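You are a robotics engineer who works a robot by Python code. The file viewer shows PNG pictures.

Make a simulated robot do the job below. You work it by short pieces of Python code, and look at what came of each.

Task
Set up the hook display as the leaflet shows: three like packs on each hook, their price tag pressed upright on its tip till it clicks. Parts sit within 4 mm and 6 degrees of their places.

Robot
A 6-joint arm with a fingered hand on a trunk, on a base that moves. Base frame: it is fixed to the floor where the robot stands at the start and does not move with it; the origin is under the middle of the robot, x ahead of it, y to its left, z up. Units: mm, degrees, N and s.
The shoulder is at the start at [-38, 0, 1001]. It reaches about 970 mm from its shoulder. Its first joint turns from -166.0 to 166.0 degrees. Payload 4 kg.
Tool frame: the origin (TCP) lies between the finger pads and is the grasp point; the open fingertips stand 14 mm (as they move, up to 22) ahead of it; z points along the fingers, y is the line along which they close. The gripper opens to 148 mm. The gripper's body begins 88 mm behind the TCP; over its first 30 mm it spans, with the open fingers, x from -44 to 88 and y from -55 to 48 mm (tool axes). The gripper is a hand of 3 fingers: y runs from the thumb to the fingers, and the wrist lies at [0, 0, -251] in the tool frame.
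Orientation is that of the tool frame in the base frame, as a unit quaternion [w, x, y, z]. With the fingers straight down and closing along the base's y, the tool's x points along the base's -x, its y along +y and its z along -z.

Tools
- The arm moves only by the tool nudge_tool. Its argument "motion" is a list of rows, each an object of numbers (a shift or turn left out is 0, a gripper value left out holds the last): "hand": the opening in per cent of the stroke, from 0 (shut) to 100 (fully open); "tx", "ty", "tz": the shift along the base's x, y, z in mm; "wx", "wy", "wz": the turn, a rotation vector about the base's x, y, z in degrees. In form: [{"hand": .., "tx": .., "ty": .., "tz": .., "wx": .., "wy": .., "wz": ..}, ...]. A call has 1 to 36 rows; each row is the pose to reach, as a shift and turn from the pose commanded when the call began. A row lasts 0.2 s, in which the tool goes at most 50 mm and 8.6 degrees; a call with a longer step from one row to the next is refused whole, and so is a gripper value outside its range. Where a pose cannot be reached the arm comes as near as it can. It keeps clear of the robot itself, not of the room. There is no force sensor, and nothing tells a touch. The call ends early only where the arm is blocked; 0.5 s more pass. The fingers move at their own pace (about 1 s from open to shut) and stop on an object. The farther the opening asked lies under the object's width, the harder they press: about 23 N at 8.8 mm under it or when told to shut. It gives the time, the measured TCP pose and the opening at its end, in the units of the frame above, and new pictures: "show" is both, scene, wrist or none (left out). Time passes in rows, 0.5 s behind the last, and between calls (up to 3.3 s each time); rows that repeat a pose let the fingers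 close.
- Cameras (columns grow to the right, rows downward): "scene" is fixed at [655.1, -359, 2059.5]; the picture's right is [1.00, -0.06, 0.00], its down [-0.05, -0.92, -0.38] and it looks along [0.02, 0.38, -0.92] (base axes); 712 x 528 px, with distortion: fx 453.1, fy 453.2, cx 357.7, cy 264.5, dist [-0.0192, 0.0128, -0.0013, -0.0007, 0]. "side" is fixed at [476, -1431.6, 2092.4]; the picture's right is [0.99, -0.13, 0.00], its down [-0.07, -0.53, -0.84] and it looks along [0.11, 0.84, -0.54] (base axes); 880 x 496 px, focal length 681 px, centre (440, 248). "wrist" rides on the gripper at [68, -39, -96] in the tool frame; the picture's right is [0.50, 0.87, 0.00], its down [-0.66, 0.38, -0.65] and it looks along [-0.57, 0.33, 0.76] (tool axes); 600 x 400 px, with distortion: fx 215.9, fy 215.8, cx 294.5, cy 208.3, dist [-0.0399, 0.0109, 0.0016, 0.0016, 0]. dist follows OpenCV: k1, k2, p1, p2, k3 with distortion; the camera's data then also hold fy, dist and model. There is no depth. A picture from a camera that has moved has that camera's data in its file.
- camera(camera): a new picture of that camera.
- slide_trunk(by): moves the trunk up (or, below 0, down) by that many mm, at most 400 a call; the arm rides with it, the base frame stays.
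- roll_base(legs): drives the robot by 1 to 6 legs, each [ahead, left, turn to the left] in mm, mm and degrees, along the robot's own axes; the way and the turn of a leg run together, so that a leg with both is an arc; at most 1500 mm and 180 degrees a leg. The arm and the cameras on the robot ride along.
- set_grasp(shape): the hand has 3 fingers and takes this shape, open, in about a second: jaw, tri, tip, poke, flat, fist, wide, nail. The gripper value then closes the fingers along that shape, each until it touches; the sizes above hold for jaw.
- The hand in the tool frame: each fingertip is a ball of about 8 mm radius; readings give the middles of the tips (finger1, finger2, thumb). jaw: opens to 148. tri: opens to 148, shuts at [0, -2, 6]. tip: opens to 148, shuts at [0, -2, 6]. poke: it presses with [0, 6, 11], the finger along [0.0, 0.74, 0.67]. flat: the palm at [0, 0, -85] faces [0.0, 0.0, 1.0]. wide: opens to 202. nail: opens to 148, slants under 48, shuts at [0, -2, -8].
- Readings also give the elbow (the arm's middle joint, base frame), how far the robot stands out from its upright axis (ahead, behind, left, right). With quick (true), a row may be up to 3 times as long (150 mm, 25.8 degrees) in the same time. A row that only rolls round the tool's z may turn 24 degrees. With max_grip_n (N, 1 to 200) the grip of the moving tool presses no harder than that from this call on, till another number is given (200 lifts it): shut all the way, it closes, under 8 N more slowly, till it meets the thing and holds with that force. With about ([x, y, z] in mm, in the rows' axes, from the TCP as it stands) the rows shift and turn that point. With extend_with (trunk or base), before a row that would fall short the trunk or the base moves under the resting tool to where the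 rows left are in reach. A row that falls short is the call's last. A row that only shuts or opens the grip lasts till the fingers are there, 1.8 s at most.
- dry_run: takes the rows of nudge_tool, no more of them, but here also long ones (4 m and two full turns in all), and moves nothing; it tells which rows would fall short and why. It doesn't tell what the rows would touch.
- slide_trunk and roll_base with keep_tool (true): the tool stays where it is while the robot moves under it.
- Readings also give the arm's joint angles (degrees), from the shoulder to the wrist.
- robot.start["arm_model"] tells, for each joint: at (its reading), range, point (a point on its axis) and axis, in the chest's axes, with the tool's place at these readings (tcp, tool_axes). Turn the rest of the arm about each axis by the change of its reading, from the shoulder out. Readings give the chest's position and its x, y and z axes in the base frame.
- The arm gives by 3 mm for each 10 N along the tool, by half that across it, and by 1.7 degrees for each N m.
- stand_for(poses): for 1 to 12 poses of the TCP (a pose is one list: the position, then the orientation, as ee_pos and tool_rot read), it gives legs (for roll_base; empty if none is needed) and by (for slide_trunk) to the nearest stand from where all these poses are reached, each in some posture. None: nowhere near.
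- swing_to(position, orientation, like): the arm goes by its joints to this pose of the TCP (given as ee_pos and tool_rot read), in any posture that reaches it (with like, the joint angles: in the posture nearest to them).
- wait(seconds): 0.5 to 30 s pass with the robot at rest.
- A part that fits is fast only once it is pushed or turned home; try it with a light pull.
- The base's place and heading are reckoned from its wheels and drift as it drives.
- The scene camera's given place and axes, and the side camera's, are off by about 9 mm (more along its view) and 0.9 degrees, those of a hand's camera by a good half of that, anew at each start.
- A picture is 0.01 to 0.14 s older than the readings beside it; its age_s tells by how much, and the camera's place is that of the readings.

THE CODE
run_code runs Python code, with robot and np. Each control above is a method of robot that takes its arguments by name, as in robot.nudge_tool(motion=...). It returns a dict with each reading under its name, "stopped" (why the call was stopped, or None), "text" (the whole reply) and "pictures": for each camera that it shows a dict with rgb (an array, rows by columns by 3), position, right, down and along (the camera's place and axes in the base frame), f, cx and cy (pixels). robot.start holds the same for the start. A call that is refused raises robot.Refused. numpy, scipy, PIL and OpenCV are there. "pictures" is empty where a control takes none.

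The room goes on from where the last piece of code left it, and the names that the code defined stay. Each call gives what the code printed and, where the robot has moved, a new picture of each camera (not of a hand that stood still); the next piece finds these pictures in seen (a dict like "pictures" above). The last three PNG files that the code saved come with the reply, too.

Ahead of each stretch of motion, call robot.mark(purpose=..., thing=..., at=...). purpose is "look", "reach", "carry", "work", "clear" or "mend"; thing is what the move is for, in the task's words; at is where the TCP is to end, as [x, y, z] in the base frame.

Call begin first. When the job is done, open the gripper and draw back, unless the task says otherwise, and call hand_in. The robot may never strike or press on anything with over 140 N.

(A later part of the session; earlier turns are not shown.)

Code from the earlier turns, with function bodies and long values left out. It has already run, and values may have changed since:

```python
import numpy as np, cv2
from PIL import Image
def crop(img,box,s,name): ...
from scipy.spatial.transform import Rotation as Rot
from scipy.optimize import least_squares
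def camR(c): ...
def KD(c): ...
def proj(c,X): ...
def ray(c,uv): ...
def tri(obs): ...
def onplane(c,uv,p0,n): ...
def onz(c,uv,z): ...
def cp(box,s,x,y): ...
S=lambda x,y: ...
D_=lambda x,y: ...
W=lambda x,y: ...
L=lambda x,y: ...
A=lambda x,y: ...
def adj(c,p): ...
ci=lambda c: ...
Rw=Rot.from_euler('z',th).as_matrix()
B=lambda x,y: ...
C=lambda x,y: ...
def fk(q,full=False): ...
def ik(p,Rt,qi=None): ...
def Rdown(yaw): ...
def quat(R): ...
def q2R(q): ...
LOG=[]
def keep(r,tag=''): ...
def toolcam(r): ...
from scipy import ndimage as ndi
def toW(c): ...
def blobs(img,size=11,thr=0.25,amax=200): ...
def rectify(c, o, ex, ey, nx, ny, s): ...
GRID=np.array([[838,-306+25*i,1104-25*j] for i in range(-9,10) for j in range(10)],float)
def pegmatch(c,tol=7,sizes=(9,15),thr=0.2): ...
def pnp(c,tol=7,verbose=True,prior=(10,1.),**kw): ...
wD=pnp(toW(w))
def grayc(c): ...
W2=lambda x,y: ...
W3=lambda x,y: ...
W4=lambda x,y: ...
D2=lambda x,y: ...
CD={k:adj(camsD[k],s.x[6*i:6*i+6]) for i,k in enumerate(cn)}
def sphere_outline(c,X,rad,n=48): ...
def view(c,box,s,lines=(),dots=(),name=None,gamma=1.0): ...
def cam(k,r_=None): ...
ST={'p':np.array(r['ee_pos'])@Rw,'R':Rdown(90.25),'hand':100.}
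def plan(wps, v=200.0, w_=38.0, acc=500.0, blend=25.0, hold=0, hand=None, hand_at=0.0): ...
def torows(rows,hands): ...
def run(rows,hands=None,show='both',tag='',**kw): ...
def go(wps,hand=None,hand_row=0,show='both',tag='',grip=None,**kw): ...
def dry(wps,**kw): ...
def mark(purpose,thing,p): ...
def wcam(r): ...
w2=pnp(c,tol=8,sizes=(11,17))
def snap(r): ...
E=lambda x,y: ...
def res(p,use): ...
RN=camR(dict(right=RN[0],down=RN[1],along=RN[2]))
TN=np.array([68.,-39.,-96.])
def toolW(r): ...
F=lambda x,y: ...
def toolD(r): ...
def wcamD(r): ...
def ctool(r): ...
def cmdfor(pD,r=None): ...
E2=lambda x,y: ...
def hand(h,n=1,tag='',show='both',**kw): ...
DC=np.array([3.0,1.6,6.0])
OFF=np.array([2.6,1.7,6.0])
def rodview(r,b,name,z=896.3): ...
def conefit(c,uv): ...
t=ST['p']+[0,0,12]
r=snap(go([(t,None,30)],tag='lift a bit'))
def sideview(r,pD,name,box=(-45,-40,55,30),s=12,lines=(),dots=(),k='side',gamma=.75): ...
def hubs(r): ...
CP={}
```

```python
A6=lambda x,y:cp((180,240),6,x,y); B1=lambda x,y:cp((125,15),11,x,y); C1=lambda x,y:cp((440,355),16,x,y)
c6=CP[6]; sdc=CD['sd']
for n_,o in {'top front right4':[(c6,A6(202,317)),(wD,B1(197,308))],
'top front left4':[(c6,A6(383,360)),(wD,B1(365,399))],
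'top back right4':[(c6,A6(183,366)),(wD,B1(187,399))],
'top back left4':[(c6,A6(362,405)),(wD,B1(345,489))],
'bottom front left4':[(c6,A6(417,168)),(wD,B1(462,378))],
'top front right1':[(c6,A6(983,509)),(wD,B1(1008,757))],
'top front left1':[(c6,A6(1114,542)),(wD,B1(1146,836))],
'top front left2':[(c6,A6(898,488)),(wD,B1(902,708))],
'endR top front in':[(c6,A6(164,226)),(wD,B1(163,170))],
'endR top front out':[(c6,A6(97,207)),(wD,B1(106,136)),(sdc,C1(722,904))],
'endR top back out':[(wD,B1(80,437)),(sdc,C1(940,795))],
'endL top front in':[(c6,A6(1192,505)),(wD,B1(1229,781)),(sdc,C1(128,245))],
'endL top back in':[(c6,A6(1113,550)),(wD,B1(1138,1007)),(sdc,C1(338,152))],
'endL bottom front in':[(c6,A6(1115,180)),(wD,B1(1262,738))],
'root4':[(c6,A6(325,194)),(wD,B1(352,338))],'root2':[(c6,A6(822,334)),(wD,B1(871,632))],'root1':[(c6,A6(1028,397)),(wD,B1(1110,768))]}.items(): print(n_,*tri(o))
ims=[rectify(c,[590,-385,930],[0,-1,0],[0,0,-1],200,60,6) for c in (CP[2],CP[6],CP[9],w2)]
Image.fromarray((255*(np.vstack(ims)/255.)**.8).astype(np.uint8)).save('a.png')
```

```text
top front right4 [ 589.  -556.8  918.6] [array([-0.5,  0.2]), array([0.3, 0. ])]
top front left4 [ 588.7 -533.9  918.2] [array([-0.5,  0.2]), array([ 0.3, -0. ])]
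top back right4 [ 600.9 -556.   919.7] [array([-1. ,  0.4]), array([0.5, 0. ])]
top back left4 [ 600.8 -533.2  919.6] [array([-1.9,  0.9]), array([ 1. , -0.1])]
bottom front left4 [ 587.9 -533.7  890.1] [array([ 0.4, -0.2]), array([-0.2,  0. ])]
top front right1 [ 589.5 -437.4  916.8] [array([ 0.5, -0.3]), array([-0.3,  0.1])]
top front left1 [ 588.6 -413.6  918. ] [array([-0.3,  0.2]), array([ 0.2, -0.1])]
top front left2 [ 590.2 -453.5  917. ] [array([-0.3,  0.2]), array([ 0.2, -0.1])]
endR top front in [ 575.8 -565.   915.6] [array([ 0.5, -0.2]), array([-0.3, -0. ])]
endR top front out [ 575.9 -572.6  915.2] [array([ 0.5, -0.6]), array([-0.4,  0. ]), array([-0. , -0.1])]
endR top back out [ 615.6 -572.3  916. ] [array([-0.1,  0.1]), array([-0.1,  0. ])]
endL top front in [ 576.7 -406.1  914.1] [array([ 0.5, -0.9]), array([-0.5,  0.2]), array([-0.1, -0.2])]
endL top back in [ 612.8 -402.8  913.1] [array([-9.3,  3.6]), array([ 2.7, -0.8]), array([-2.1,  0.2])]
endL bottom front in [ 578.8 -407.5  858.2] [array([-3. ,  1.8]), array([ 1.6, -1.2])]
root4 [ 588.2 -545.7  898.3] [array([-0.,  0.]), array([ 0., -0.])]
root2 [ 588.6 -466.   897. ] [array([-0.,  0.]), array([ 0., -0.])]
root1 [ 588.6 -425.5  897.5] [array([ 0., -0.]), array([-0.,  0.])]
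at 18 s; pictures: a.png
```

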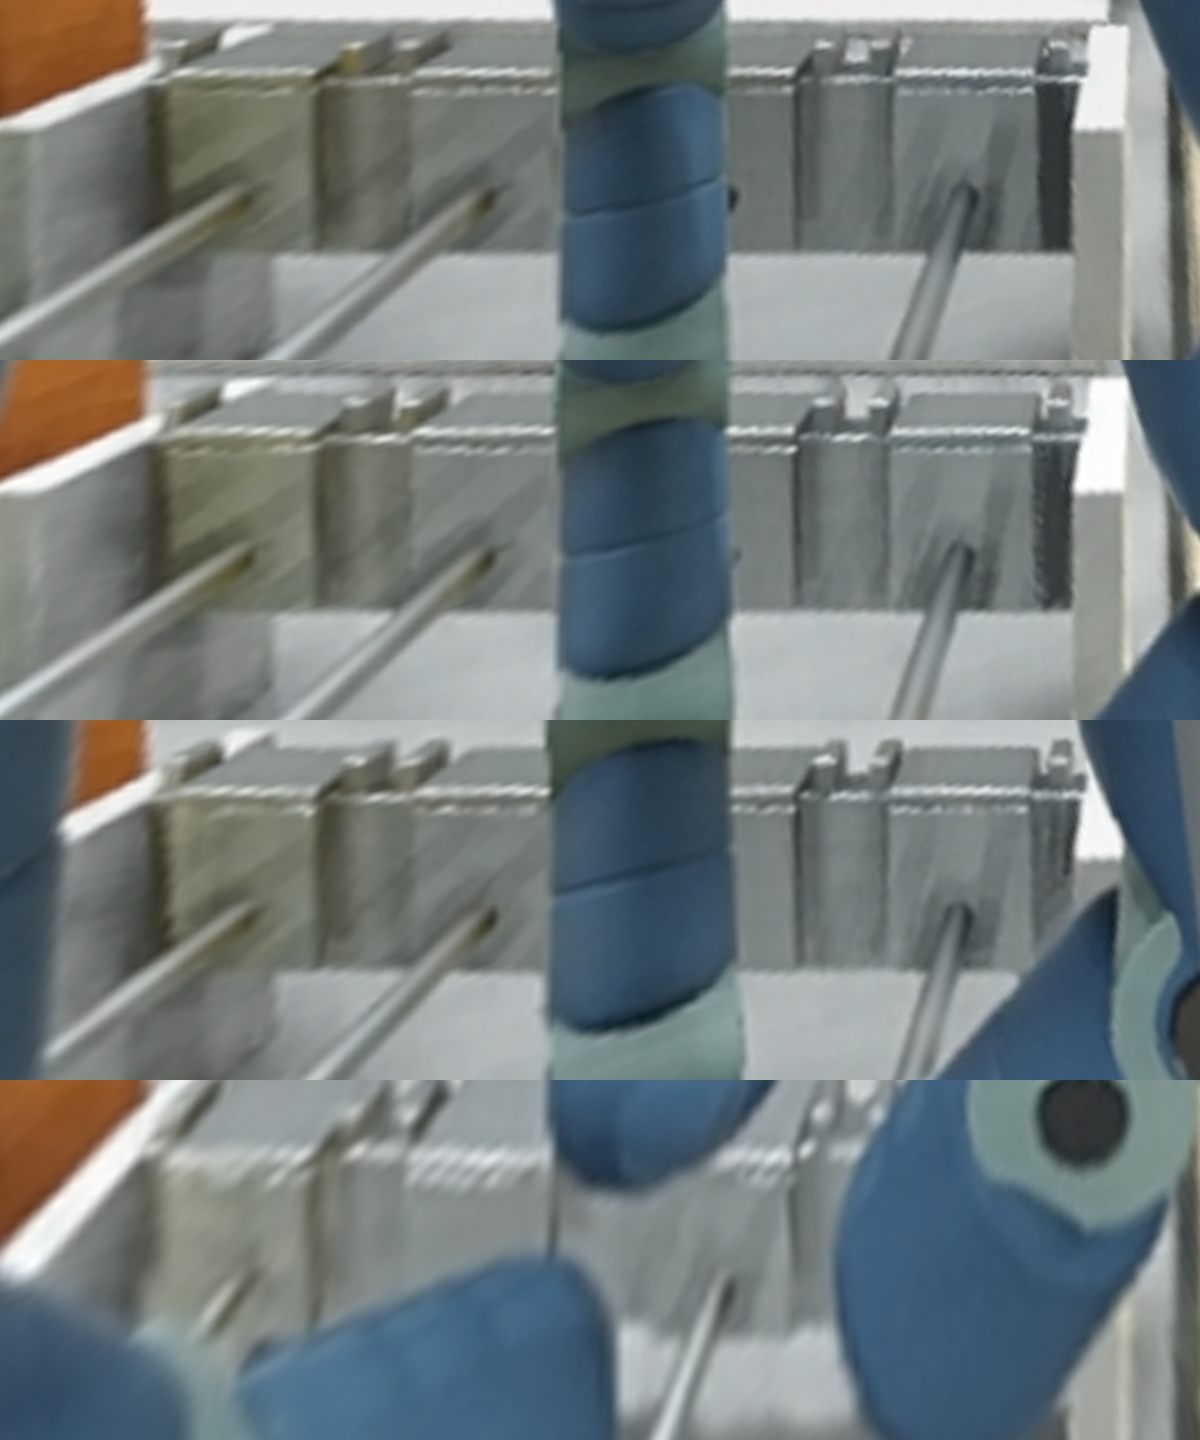

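```python
def Rg(psi,tilt=0,lean=0,yaw=0):
    # tilt: hand leans toward the robot; lean: hand leans to the left (+b)
    return Rot.from_euler('z',yaw,degrees=True).as_matrix()@Rot.from_euler('x',-lean,degrees=True).as_matrix()@Rot.from_euler('y',-tilt,degrees=True).as_matrix()@Rdown(psi)
CO=np.array([1.8,1.1,7.2])   # TCP in display frame = commanded + CO
RB=Rg(-60,22)
print(RB.round(2).tolist())
def ikW(p,R,qi=None):
    r_=LOG[-1]; Rc=Rw.T@np.array(r_['chest axes']).T; pc=np.array(r_['chest position'])@Rw
    return ik(Rc.T@(np.array(p)-pc),Rc.T@R,qi if qi is not None else [0,0,0,90,0,70,0])
for p_ in ([584,-506,890],[770,-486,1120],[770,-126,1120],[770,-366,1090]): print(ikW(p_,RB))
t=np.array([620,-505.8,950])-CO
Rm=Rg(15,8)
wps=[([545,-528,950],Rm),(t,RB)]
print(dry(wps))
mark('mend','hook',np.array([583.7,-505.8,896.8])-CO)
r=snap(go(wps,hand=23,hand_row=2,tag='above hook3',blend=60))
print(toolD(r)[0],r['fingertips'],r['joint angles'])
view(wcamD(r),(170,90,430,330),5,name='a.png',gamma=.9);
```

```text
[[0.8, 0.46, 0.37], [0.5, -0.87, 0.0], [0.32, 0.19, -0.93]]
(array([ 29.8,   5.2,   0. , 122.5,  36.3,  27.2,   1.5]), np.float64(4.642996911368884e-13))
(array([19.7, 18.5,  0. , 59.8, 11.3, 70.2, 39.7]), np.float64(4.411776306269373e-13))
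(array([-23.2,  21.2,   0. ,  55.8, -13.2,  72.4,  84. ]), np.float64(3.1090271486433666e-13))
(array([ 5.4, 13.5,  0. , 72. ,  3.3, 61.4, 54.2]), np.float64(4.420252934541069e-13))
every row is in reach
fingertips at the last pose, as now bent (base frame): [[777.0, -219.0, 943.0], [770.0, -229.0, 938.0], [763.0, -215.0, 937.0]]
[10] above hook3 t=22.8 rows=22 cmd [ 618.2 -506.9  942.8] meas-cmd [-0.1 -1.7  1.8] rot [-0.06, 0.3, 0.3] gap 34.6 stopped None
[ 619.3 -506.3  949.8] [[20.9, 12.2, 6.6], [-22.5, 12.6, 6.4], [-0.4, -25.8, 5.9]] [28.2, 4.1, 0.0, 112.8, 25.6, 36.0, 14.7]
at 23 s; pictures: scene, wrist, side, a.png
```

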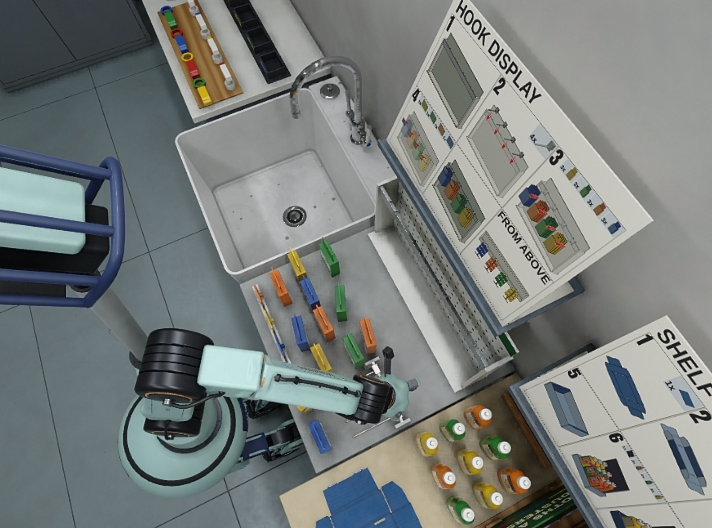

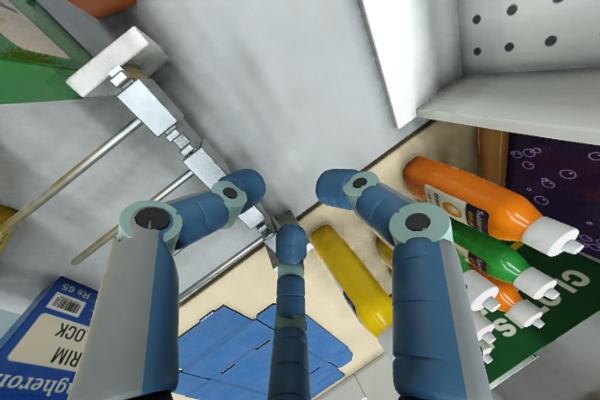

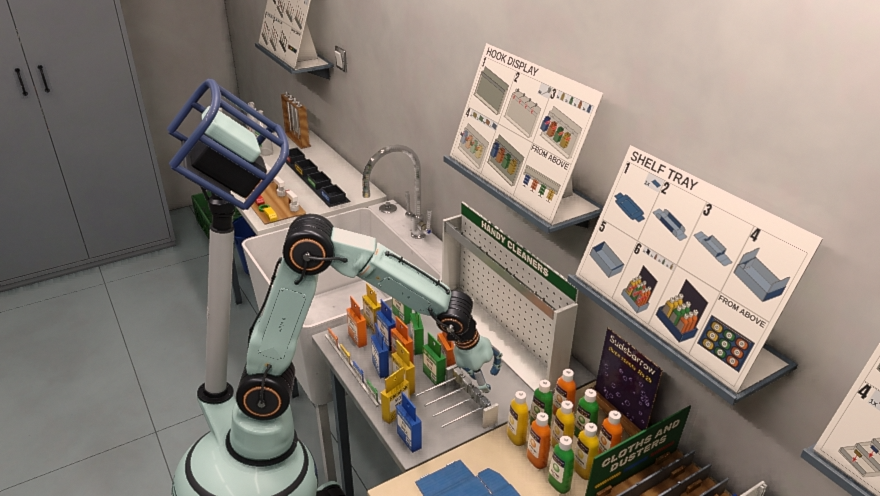

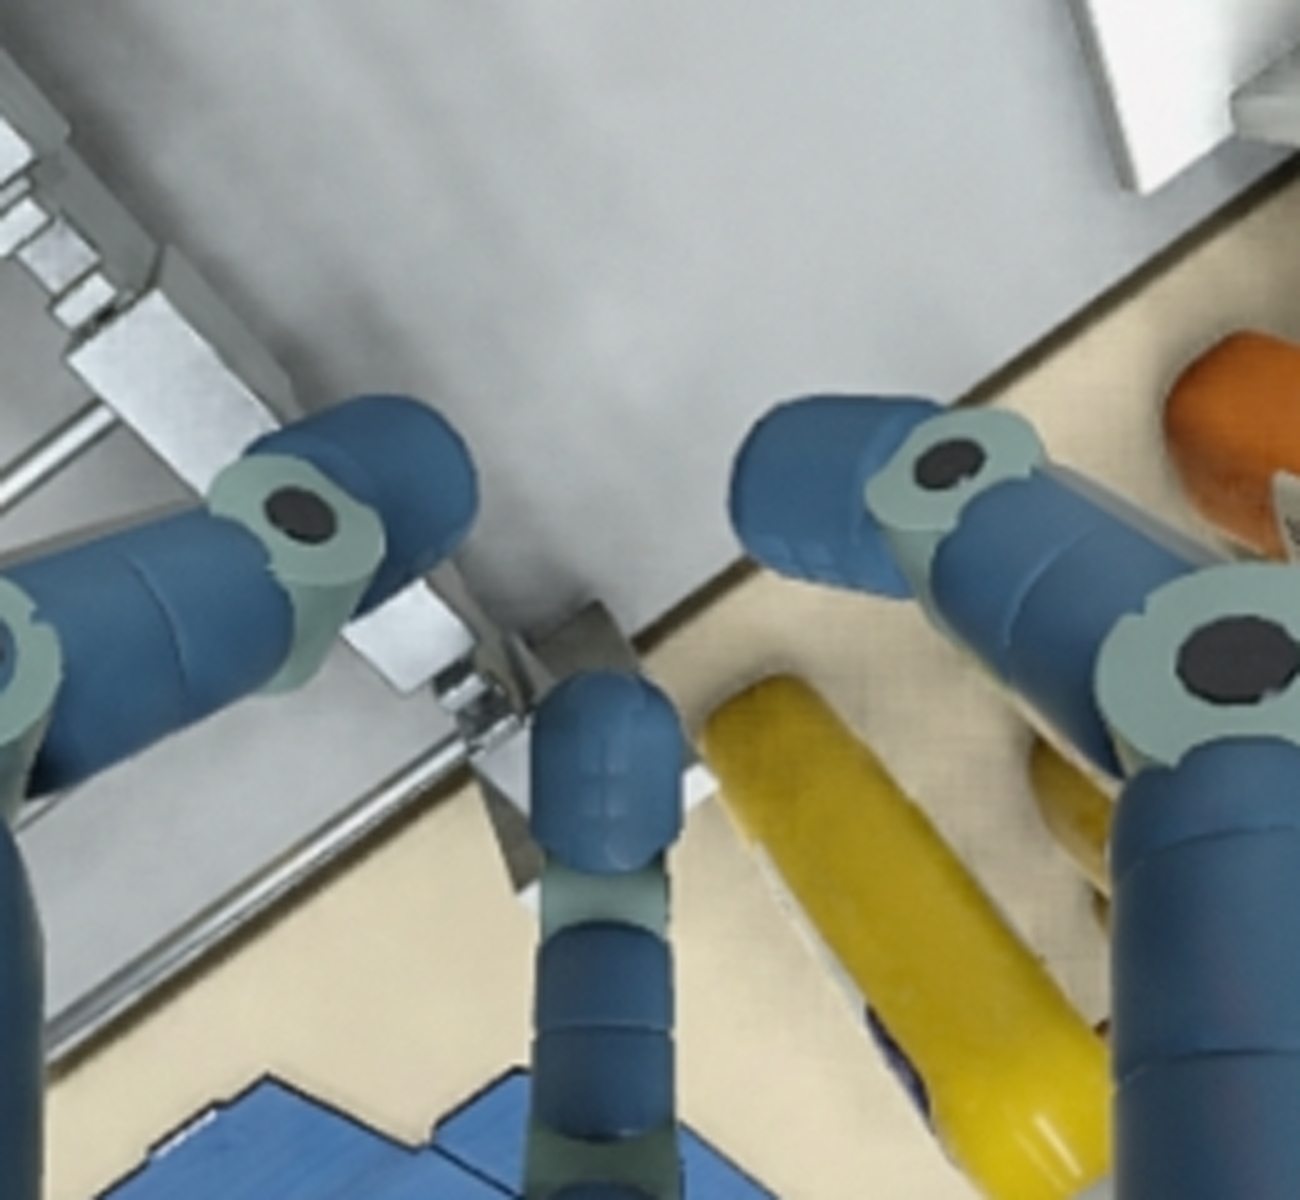

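```python
def boxlines(lo,hi,T=None):
    (x0,y0,z0),(x1,y1,z1)=lo,hi
    L_=[[[x0,y0,z],[x1,y0,z],[x1,y1,z],[x0,y1,z],[x0,y0,z]] for z in (z0,z1)]+[[[x,y,z0],[x,y,z1]] for x in (x0,x1) for y in (y0,y1)]
    L_=[np.array(l,float) for l in L_]
    return [l@T[1].T+T[0] for l in L_] if T is not None else L_
def dens(l,n=6):
    l=np.array(l,float); return np.vstack([np.linspace(l[i],l[i+1],n) for i in range(len(l)-1)])
def hooklines(p,R=np.eye(3)):
    # p: root of the rod on the front face
    return boxlines([0,-12,-8],[13,12,20.7],(np.array(p,float),R))+[np.array([[0,0,0],[-117,0,0]])@R.T+p]
c=wcamD(r)
ls=sum([hooklines([589,b,897.3]) for b in (-425.7,-465.7,-505.7)],[])+boxlines([576,-406,854],[616,-398,915.5])
view(c,(55,15,255,215),6,[proj(c,dens(l)) for l in ls],name='a.png',gamma=1.0)
view(c,(85,45,245,205),8,name='b.png',gamma=1.0)
view(c,(400,0,600,150),5,dots=proj(c,GRID[GRID[:,1]<-440]),name='c.png');
```

```text
code16:13: RuntimeWarning: invalid value encountered in cast
  f=lambda uv:np.round(((np.array(uv)-[x0,y0]+.5)*s-.5)*16).astype(np.int32)
at 23 s; pictures: a.png, b.png, c.png
```

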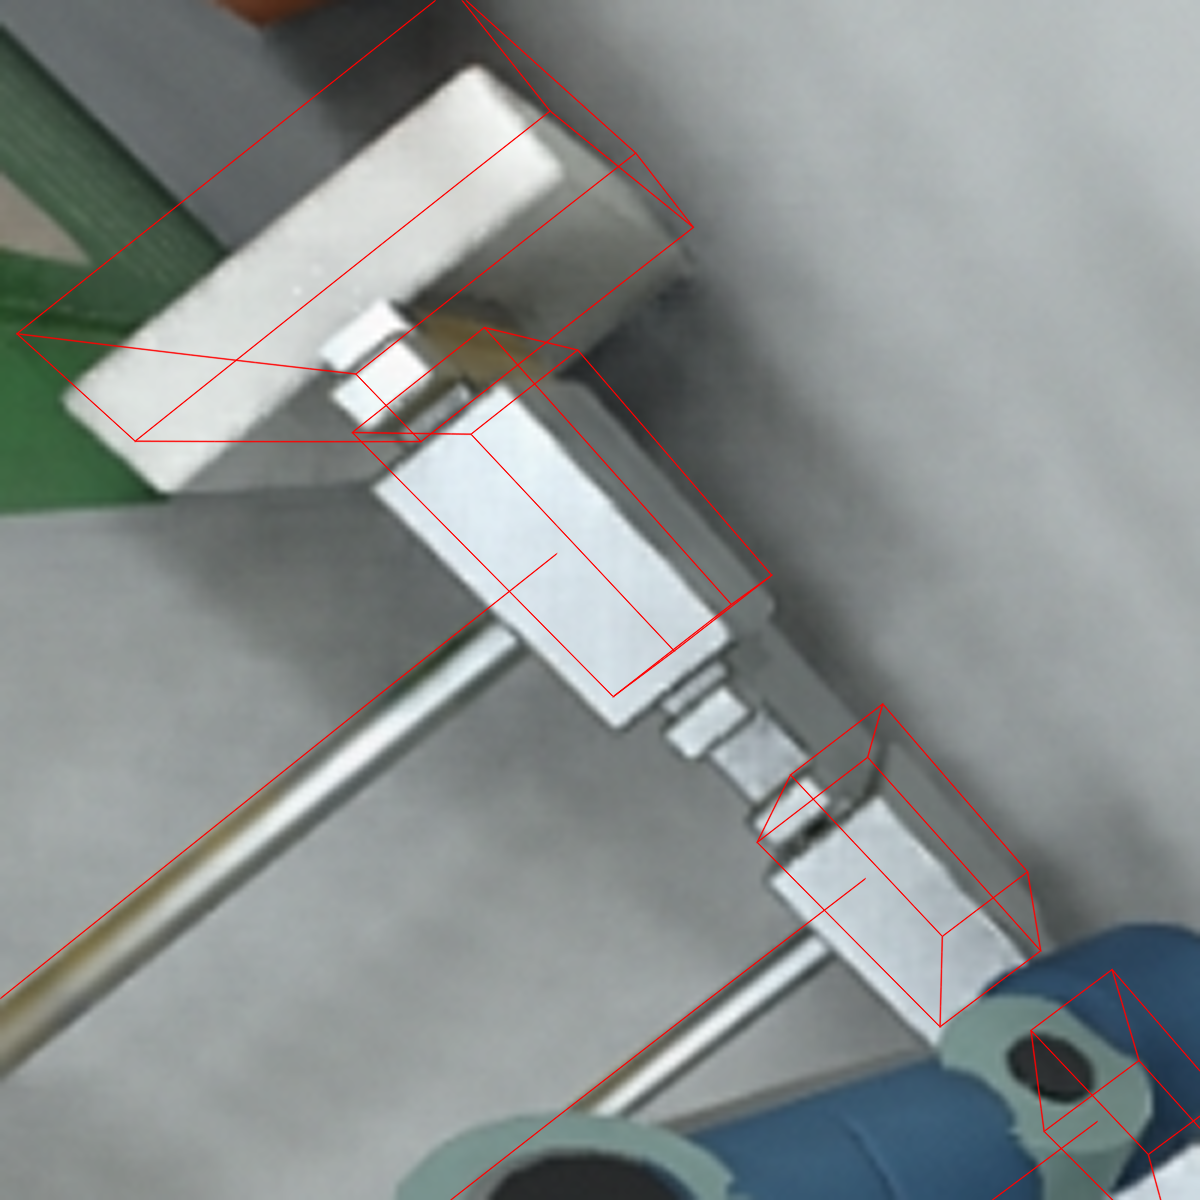

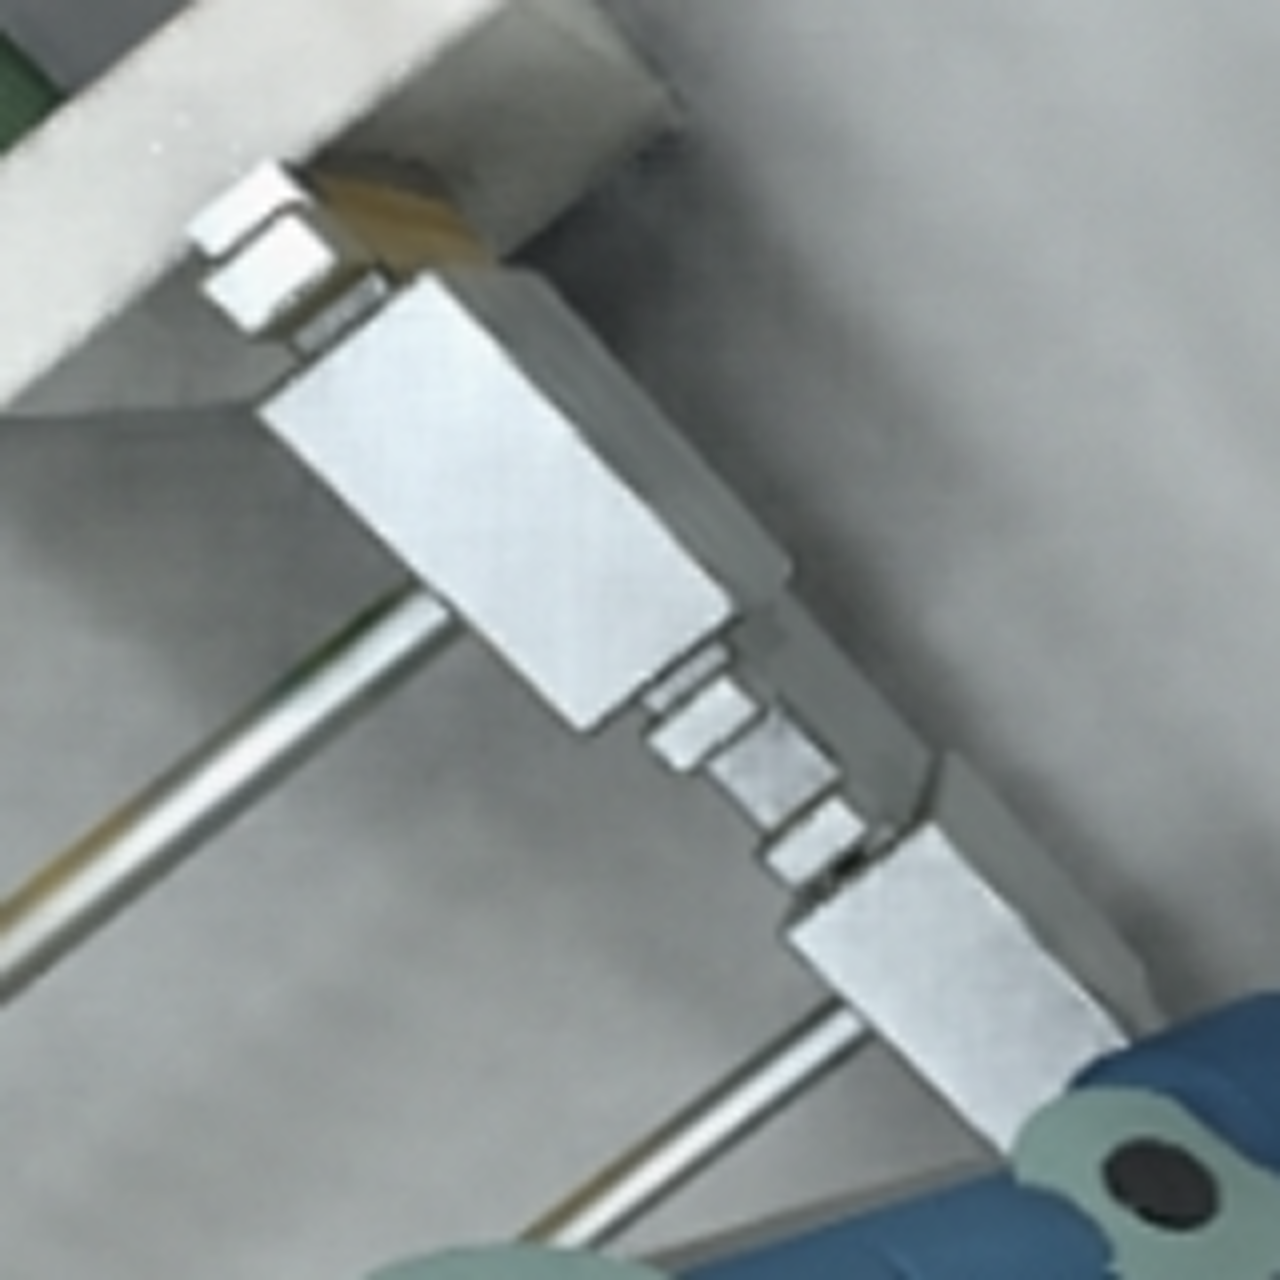

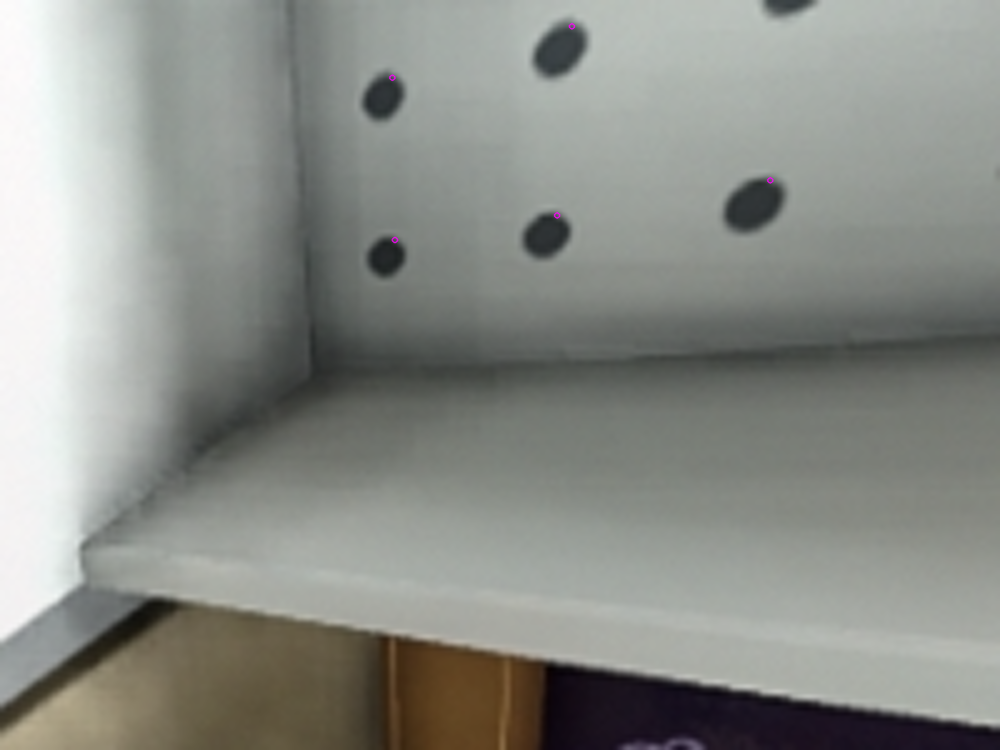

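```python
G1=lambda x,y:cp((55,15),6,x,y); G3_=lambda x,y:cp((400,0),5,x,y)
c10=wcamD(LOG[10])
pg=np.array([G3_(383,97),G3_(560,48),G3_(386,256),G3_(546,235),G3_(754,204)])
pgX=np.array([GRID[np.linalg.norm(onplane(c10,u,[838,0,0],[1,0,0])-GRID,axis=1).argmin()] for u in pg]); print(pgX)
obs={'s1_fl':[('10',G1(372,489)),('6',A6(1114,542)),('w1',B1(1146,836))],
's1_fr':[('10',G1(617,730)),('6',A6(983,509)),('w1',B1(1008,757))],
's1_bl':[('10',G1(503,385))],'s1_br':[('10',G1(733,638))],
's2_fl':[('10',G1(769,880)),('6',A6(898,488)),('w1',B1(902,708))],'s2_bl':[('10',G1(879,795))],
's4_fl':[('6',A6(383,360)),('w1',B1(365,399))],'s4_fr':[('6',A6(202,317)),('w1',B1(197,308))],
'eLfi':[('10',G1(168,496)),('6',A6(1192,505)),('w1',B1(1229,781))],'eLfo':[('10',G1(61,400)),('6',A6(1233,519))],'eLbi':[('10',G1(565,172)),('w1',B1(1138,1007))],'eLbo':[('10',G1(475,62)),('w1',B1(1183,1030))],
'tip1':[('w1',W3(913,86)),('w2',F(1041,478))],'tip2':[('w2',F(876,369)),('10',np.array([74.0,262.0]))]}
def model(m):
    af,ab,zt,b1,b2,b4,hw,ze,at,zr=m
    return {'s1_fl':[af,b1+hw,zt],'s1_fr':[af,b1-hw,zt],'s1_bl':[ab,b1+hw,zt],'s1_br':[ab,b1-hw,zt],'s2_fl':[af,b2+hw,zt],'s2_bl':[ab,b2+hw,zt],'s4_fl':[af,b4+hw,zt],'s4_fr':[af,b4-hw,zt],
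    'eLfi':[(af+ab)/2-20,b1+20,ze],'eLfo':[(af+ab)/2-20,b1+28,ze],'eLbi':[(af+ab)/2+20,b1+20,ze],'eLbo':[(af+ab)/2+20,b1+28,ze],'tip1':[at,b1,zr],'tip2':[at,b2,zr]}
def res(p):
    cs={'10':adj(c10,p[:6]),'6':CP[6],'w1':wD,'w2':w2}; M_=model(p[6:]); o=[]
    for k,v in obs.items():
        for cn_,uv in v: o+=list((proj(cs[cn_],M_[k])[0]-uv)/.5)
    o+=list((proj(cs['10'],pgX)-pg).ravel()/.25)+list(p[3:6]/.2)
    return np.array(o)
s=least_squares(res,np.r_[np.zeros(6),589,602,918,-425.7,-465.7,-545.7,12,915.5,474,896.3],loss='soft_l1')
print(np.round(s.x,2).tolist()); print(np.round(s.fun,1))
CP[10]=adj(c10,s.x[:6]); CP[0]=wD; CP[1]=w2
def handeye(keys,verbose=True):
    def res(p):
        o=[]
        for k in keys:
            pw,Rt=toolW(LOG[k]); pc_,Rc_=LOG[k]['cmd']
            pm=(pw+np.array(LOG[k]['ee_pos'])@Rw)/2
            Rz=Rot.from_euler('z',p[6],degrees=True).as_matrix(); c0=np.array([600,-400,0])
            o+=list((Rz@(pm+Rt@(TN+p[:3])-c0)+c0+p[3:6]-CP[k]['position'])/.8)
            Rp=Rz@Rt@Rot.from_rotvec(np.radians(p[7:10])).as_matrix()@RN.T
            o+=list(np.degrees(Rot.from_matrix(Rp@camR(CP[k])).as_rotvec())/.12)
        o+=[(p[2]-6)/1.0,(p[0]-3)/3,(p[1]-1.6)/3]
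        return np.array(o)
    s=least_squares(res,np.r_[DC,OFF,0,0,0,0])
    if verbose: print('DC,OFF,yaw,rot',np.round(s.x,2).tolist()); print(np.round(s.fun[:-3].reshape(-1,6)*[.8,.8,.8,.12,.12,.12],2).tolist())
    return s.x
he=handeye([0,1,2,4,6,9,10])
```

```text
[[ 838. -506.  879.]
 [ 838. -506.  904.]
 [ 838. -531.  879.]
 [ 838. -531.  904.]
 [ 838. -531.  929.]]
[3.6, 2.29, 1.44, 0.03, 0.44, -0.17, 589.21, 602.66, 917.92, -426.05, -466.08, -545.15, 11.57, 913.61, 473.05, 896.54]
[ 1.3  0.4 -3.   0.3 -0.8 -0.1  0.7  0.6  1.5  1.7 -1.   0.   1.4 -0.1  1.5  0.2 -0.7 -0.5 -0.9  1.2 -0.8 -1.7 -0.4 -0.7 -0.6  0.4  1.   0.8 -0.5 -1.1  1.1
  0.3  0.  -1.   2.  -3.5 -0.6 -0.4 -1.  -2.1  0.8 -4.8 -1.2  1.3  0.8 -0.1 -2.2 -0.1  0.8  0.1 -0.2 -0.2 -0.3 -0.4 -0.1  0.   0.9  1.3  0.  -0.5 -1.1  1.
  0.7  0.1 -0.  -0.2  0.3  0.   0.1  2.2 -0.9]
DC,OFF,yaw,rot [4.96, 0.53, 6.04, 4.57, 2.39, 6.34, -0.21, 0.32, -0.1, 0.0]
[[-0.26, 0.3, -0.79, -0.03, -0.08, -0.05], [0.03, -0.29, 0.23, -0.04, 0.01, -0.0], [-0.06, 0.3, 1.18, -0.01, -0.11, 0.0], [0.71, 0.04, -0.03, -0.09, -0.03, -0.07], [0.28, -0.03, -0.28, -0.01, -0.07, 0.03], [-0.69, -0.25, 0.01, -0.04, -0.04, -0.06], [-0.0, -0.07, -0.31, -0.08, -0.39, 0.14]]
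at 23 s; pictures: none, as the robot has not moved
```

```python
he=handeye([0,1,2,4,6,9,10],False)
DC=np.array([4.5,0.8,4.8]); RT=(Rot.from_rotvec(np.radians([0.32,-0.1,0])).as_matrix()@RN.T).T
YAW=-0.2; RZ=Rot.from_euler('z',YAW,degrees=True).as_matrix(); C0=np.array([600.,-400,0])
def fitOFF(keys):
    return np.mean([CP[k]['position']-(RZ@((toolW(LOG[k])[0]+np.array(LOG[k]['ee_pos'])@Rw)/2+toolW(LOG[k])[1]@(TN+DC)-C0)+C0) for k in keys],0)
OFF=fitOFF([0,1,2,4,6,9,10]); print(OFF)
def W2D(p): return RZ@(np.array(p,float)-C0)+C0+OFF
def D2W(p): return RZ.T@(np.array(p,float)-OFF-C0)+C0
def toolD(r):
    p,Rt=toolW(r); p=(p+np.array(r['ee_pos'])@Rw)/2; return W2D(p),RZ@Rt
def toolFromCam(c):
    Rt=camR(c).T@RT; return c['position']-Rt@(TN+DC),Rt
for k in CP: print(k,toolFromCam(CP[k])[0]-W2D(LOG[k]['cmd'][0]),toolD(LOG[k])[0]-W2D(LOG[k]['cmd'][0]))
chat=RB@np.array([np.cos(np.pi/6),.5,0]); zhat=RB[:,2]; print(chat)
def graspB(b,R=RB):
    ch=R@np.array([np.cos(np.pi/6),.5,0])
    up=np.cross([1,0,0],np.cross(-R[:,2],[1,0,0])); up/=np.linalg.norm(up)
    return np.array([589.2-7.5,b,897.0])-6.2*up+4.2*ch-4.5*R[:,2],ch
gB,ch=graspB(-505.7); print(gB)
now=toolFromCam(CP[10])[0]; print(now)
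t=ST['p']+RZ.T@(gB+5*ch-now)
mark('reach','hook',t)
r=snap(go([(t+[0,0,32],None,120),(t,None,45)],tag='at hook3',blend=12))
print(toolD(r)[0],r['fingertips'])
c=wcamD(r); p,Rt=toolD(r)
ls=sum([hooklines([589.2,b,897.1]) for b in (-425.9,-465.9,-505.7)],[])
view(c,(150,70,400,310),5,[proj(c,dens(l)) for l in ls],[proj(c,p+Rt@x)[0] for x in np.array(r['fingertips'])],name='a.png',gamma=.9);
```

```text
[4.3 2.2 5.1]
2 [-0.1 -0.8  0.4] [ 0.2 -0.4  1.7]
4 [-0.9 -1.3  1.2] [ 0.  -1.4  1.1]
6 [-0.1 -1.   0.6] [ 0.4 -0.9  0.4]
9 [-0.8 -0.5  0.9] [-1.3 -0.8  0.9]
10 [-0.7 -0.6  1.8] [-0.8 -1.4  1.4]
0 [ 0.  -0.5  1.5] [ 0.1 -0.2  0.8]
1 [-1.1 -0.6  0.7] [-0.9 -0.9  0.9]
[0.9 0.  0.4]
[ 583.9 -505.7  896.5]
[ 621.4 -505.3  949.7]
[11] at hook3 t=24.7 rows=7 cmd [ 585.3 -507.4  891.5] meas-cmd [-1.1 -1.4  6.2] rot [-1.05, 0.23, 0.0] gap 33.7 stopped None
[ 587.  -506.8  903.1] [[20.9, 12.2, 6.6], [-16.8, 11.4, 3.2], [-0.1, -25.7, 5.8]]
at 25 s; pictures: scene, wrist, side, a.png
```

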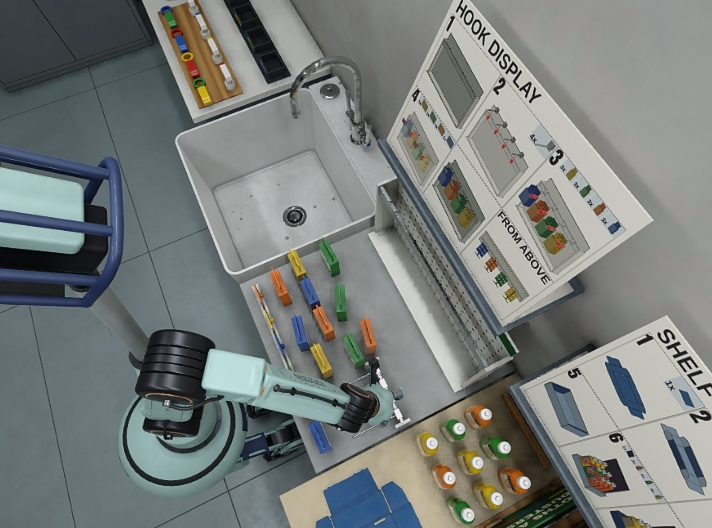

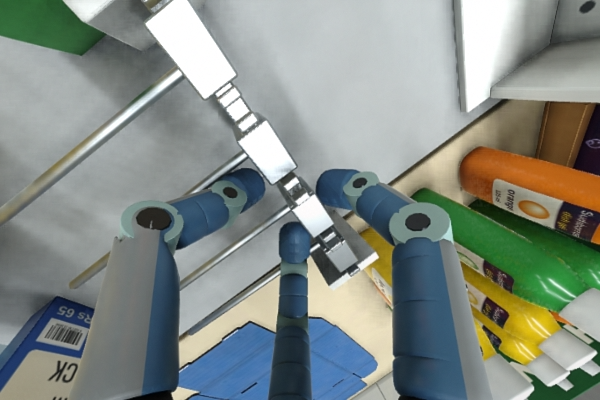

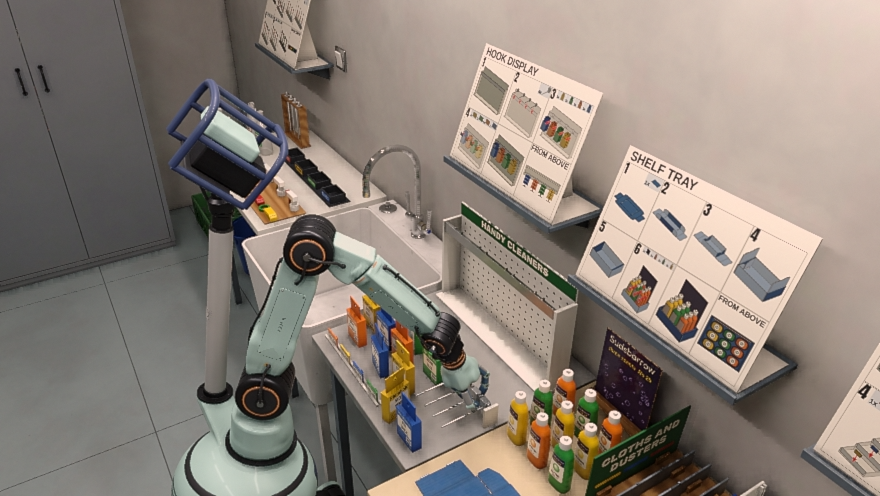

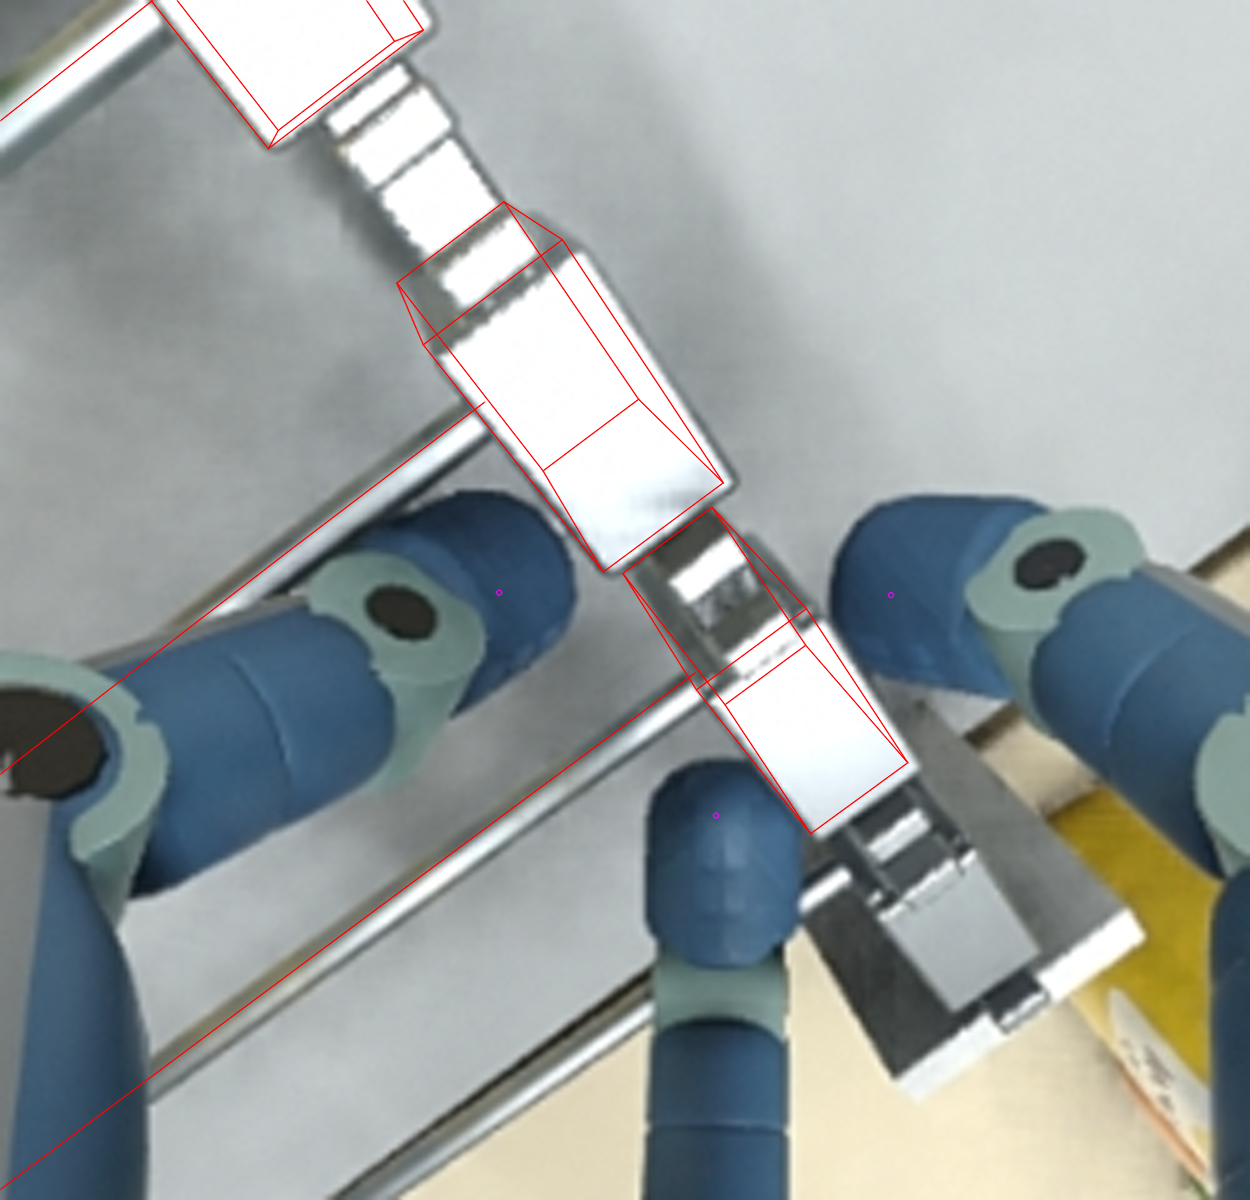

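```python
def chain(ftip,i):
    ang=[np.pi/6,5*np.pi/6,-np.pi/2][i]; e=np.array([np.cos(ang),np.sin(ang),0]); r_=np.dot(ftip[:2],e[:2])
    rd=np.interp(r_,[10,26.5,82],[21.4,35.9,75.8]); rp=np.interp(r_,[10,26.5,82],[43,54.2,64.5]); zp=np.interp(r_,[10,26.5,82],[-40.2,-42.9,-48.2])
    return np.array([ftip,e*rd+[0,0,-17],e*rp+[0,0,zp],e*36+[0,0,-88]])
p,Rt=toolD(r)
chs=[p+chain(np.array(f),i)@Rt.T for i,f in enumerate(r['fingertips'])]
for x in chs: print(x.round(1).tolist())
sideview(r,[560,-520,910],'a.png',box=(-50,-50,40,30),s=14,lines=chs+[[[472,-545.2,896.5],[589,-545.2,897]]])
sideview(r,[560,-520,910],'b.png',box=(-50,-50,40,30),s=14)
sideview(r,[560,-500,910],'c.png',box=(-60,-50,40,40),s=12,k='scene')
```

```text
[[612.0, -507.0, 905.9], [612.2, -506.5, 931.4], [620.2, -506.1, 962.1], [588.0, -505.4, 998.2]]
[[579.9, -525.1, 897.2], [566.5, -532.9, 913.7], [548.1, -549.4, 933.5], [537.6, -536.6, 978.7]]
[[577.3, -484.7, 892.6], [564.6, -476.1, 911.9], [546.5, -459.7, 932.2], [538.0, -474.2, 977.8]]
at 25 s; pictures: a.png, b.png, c.png
```

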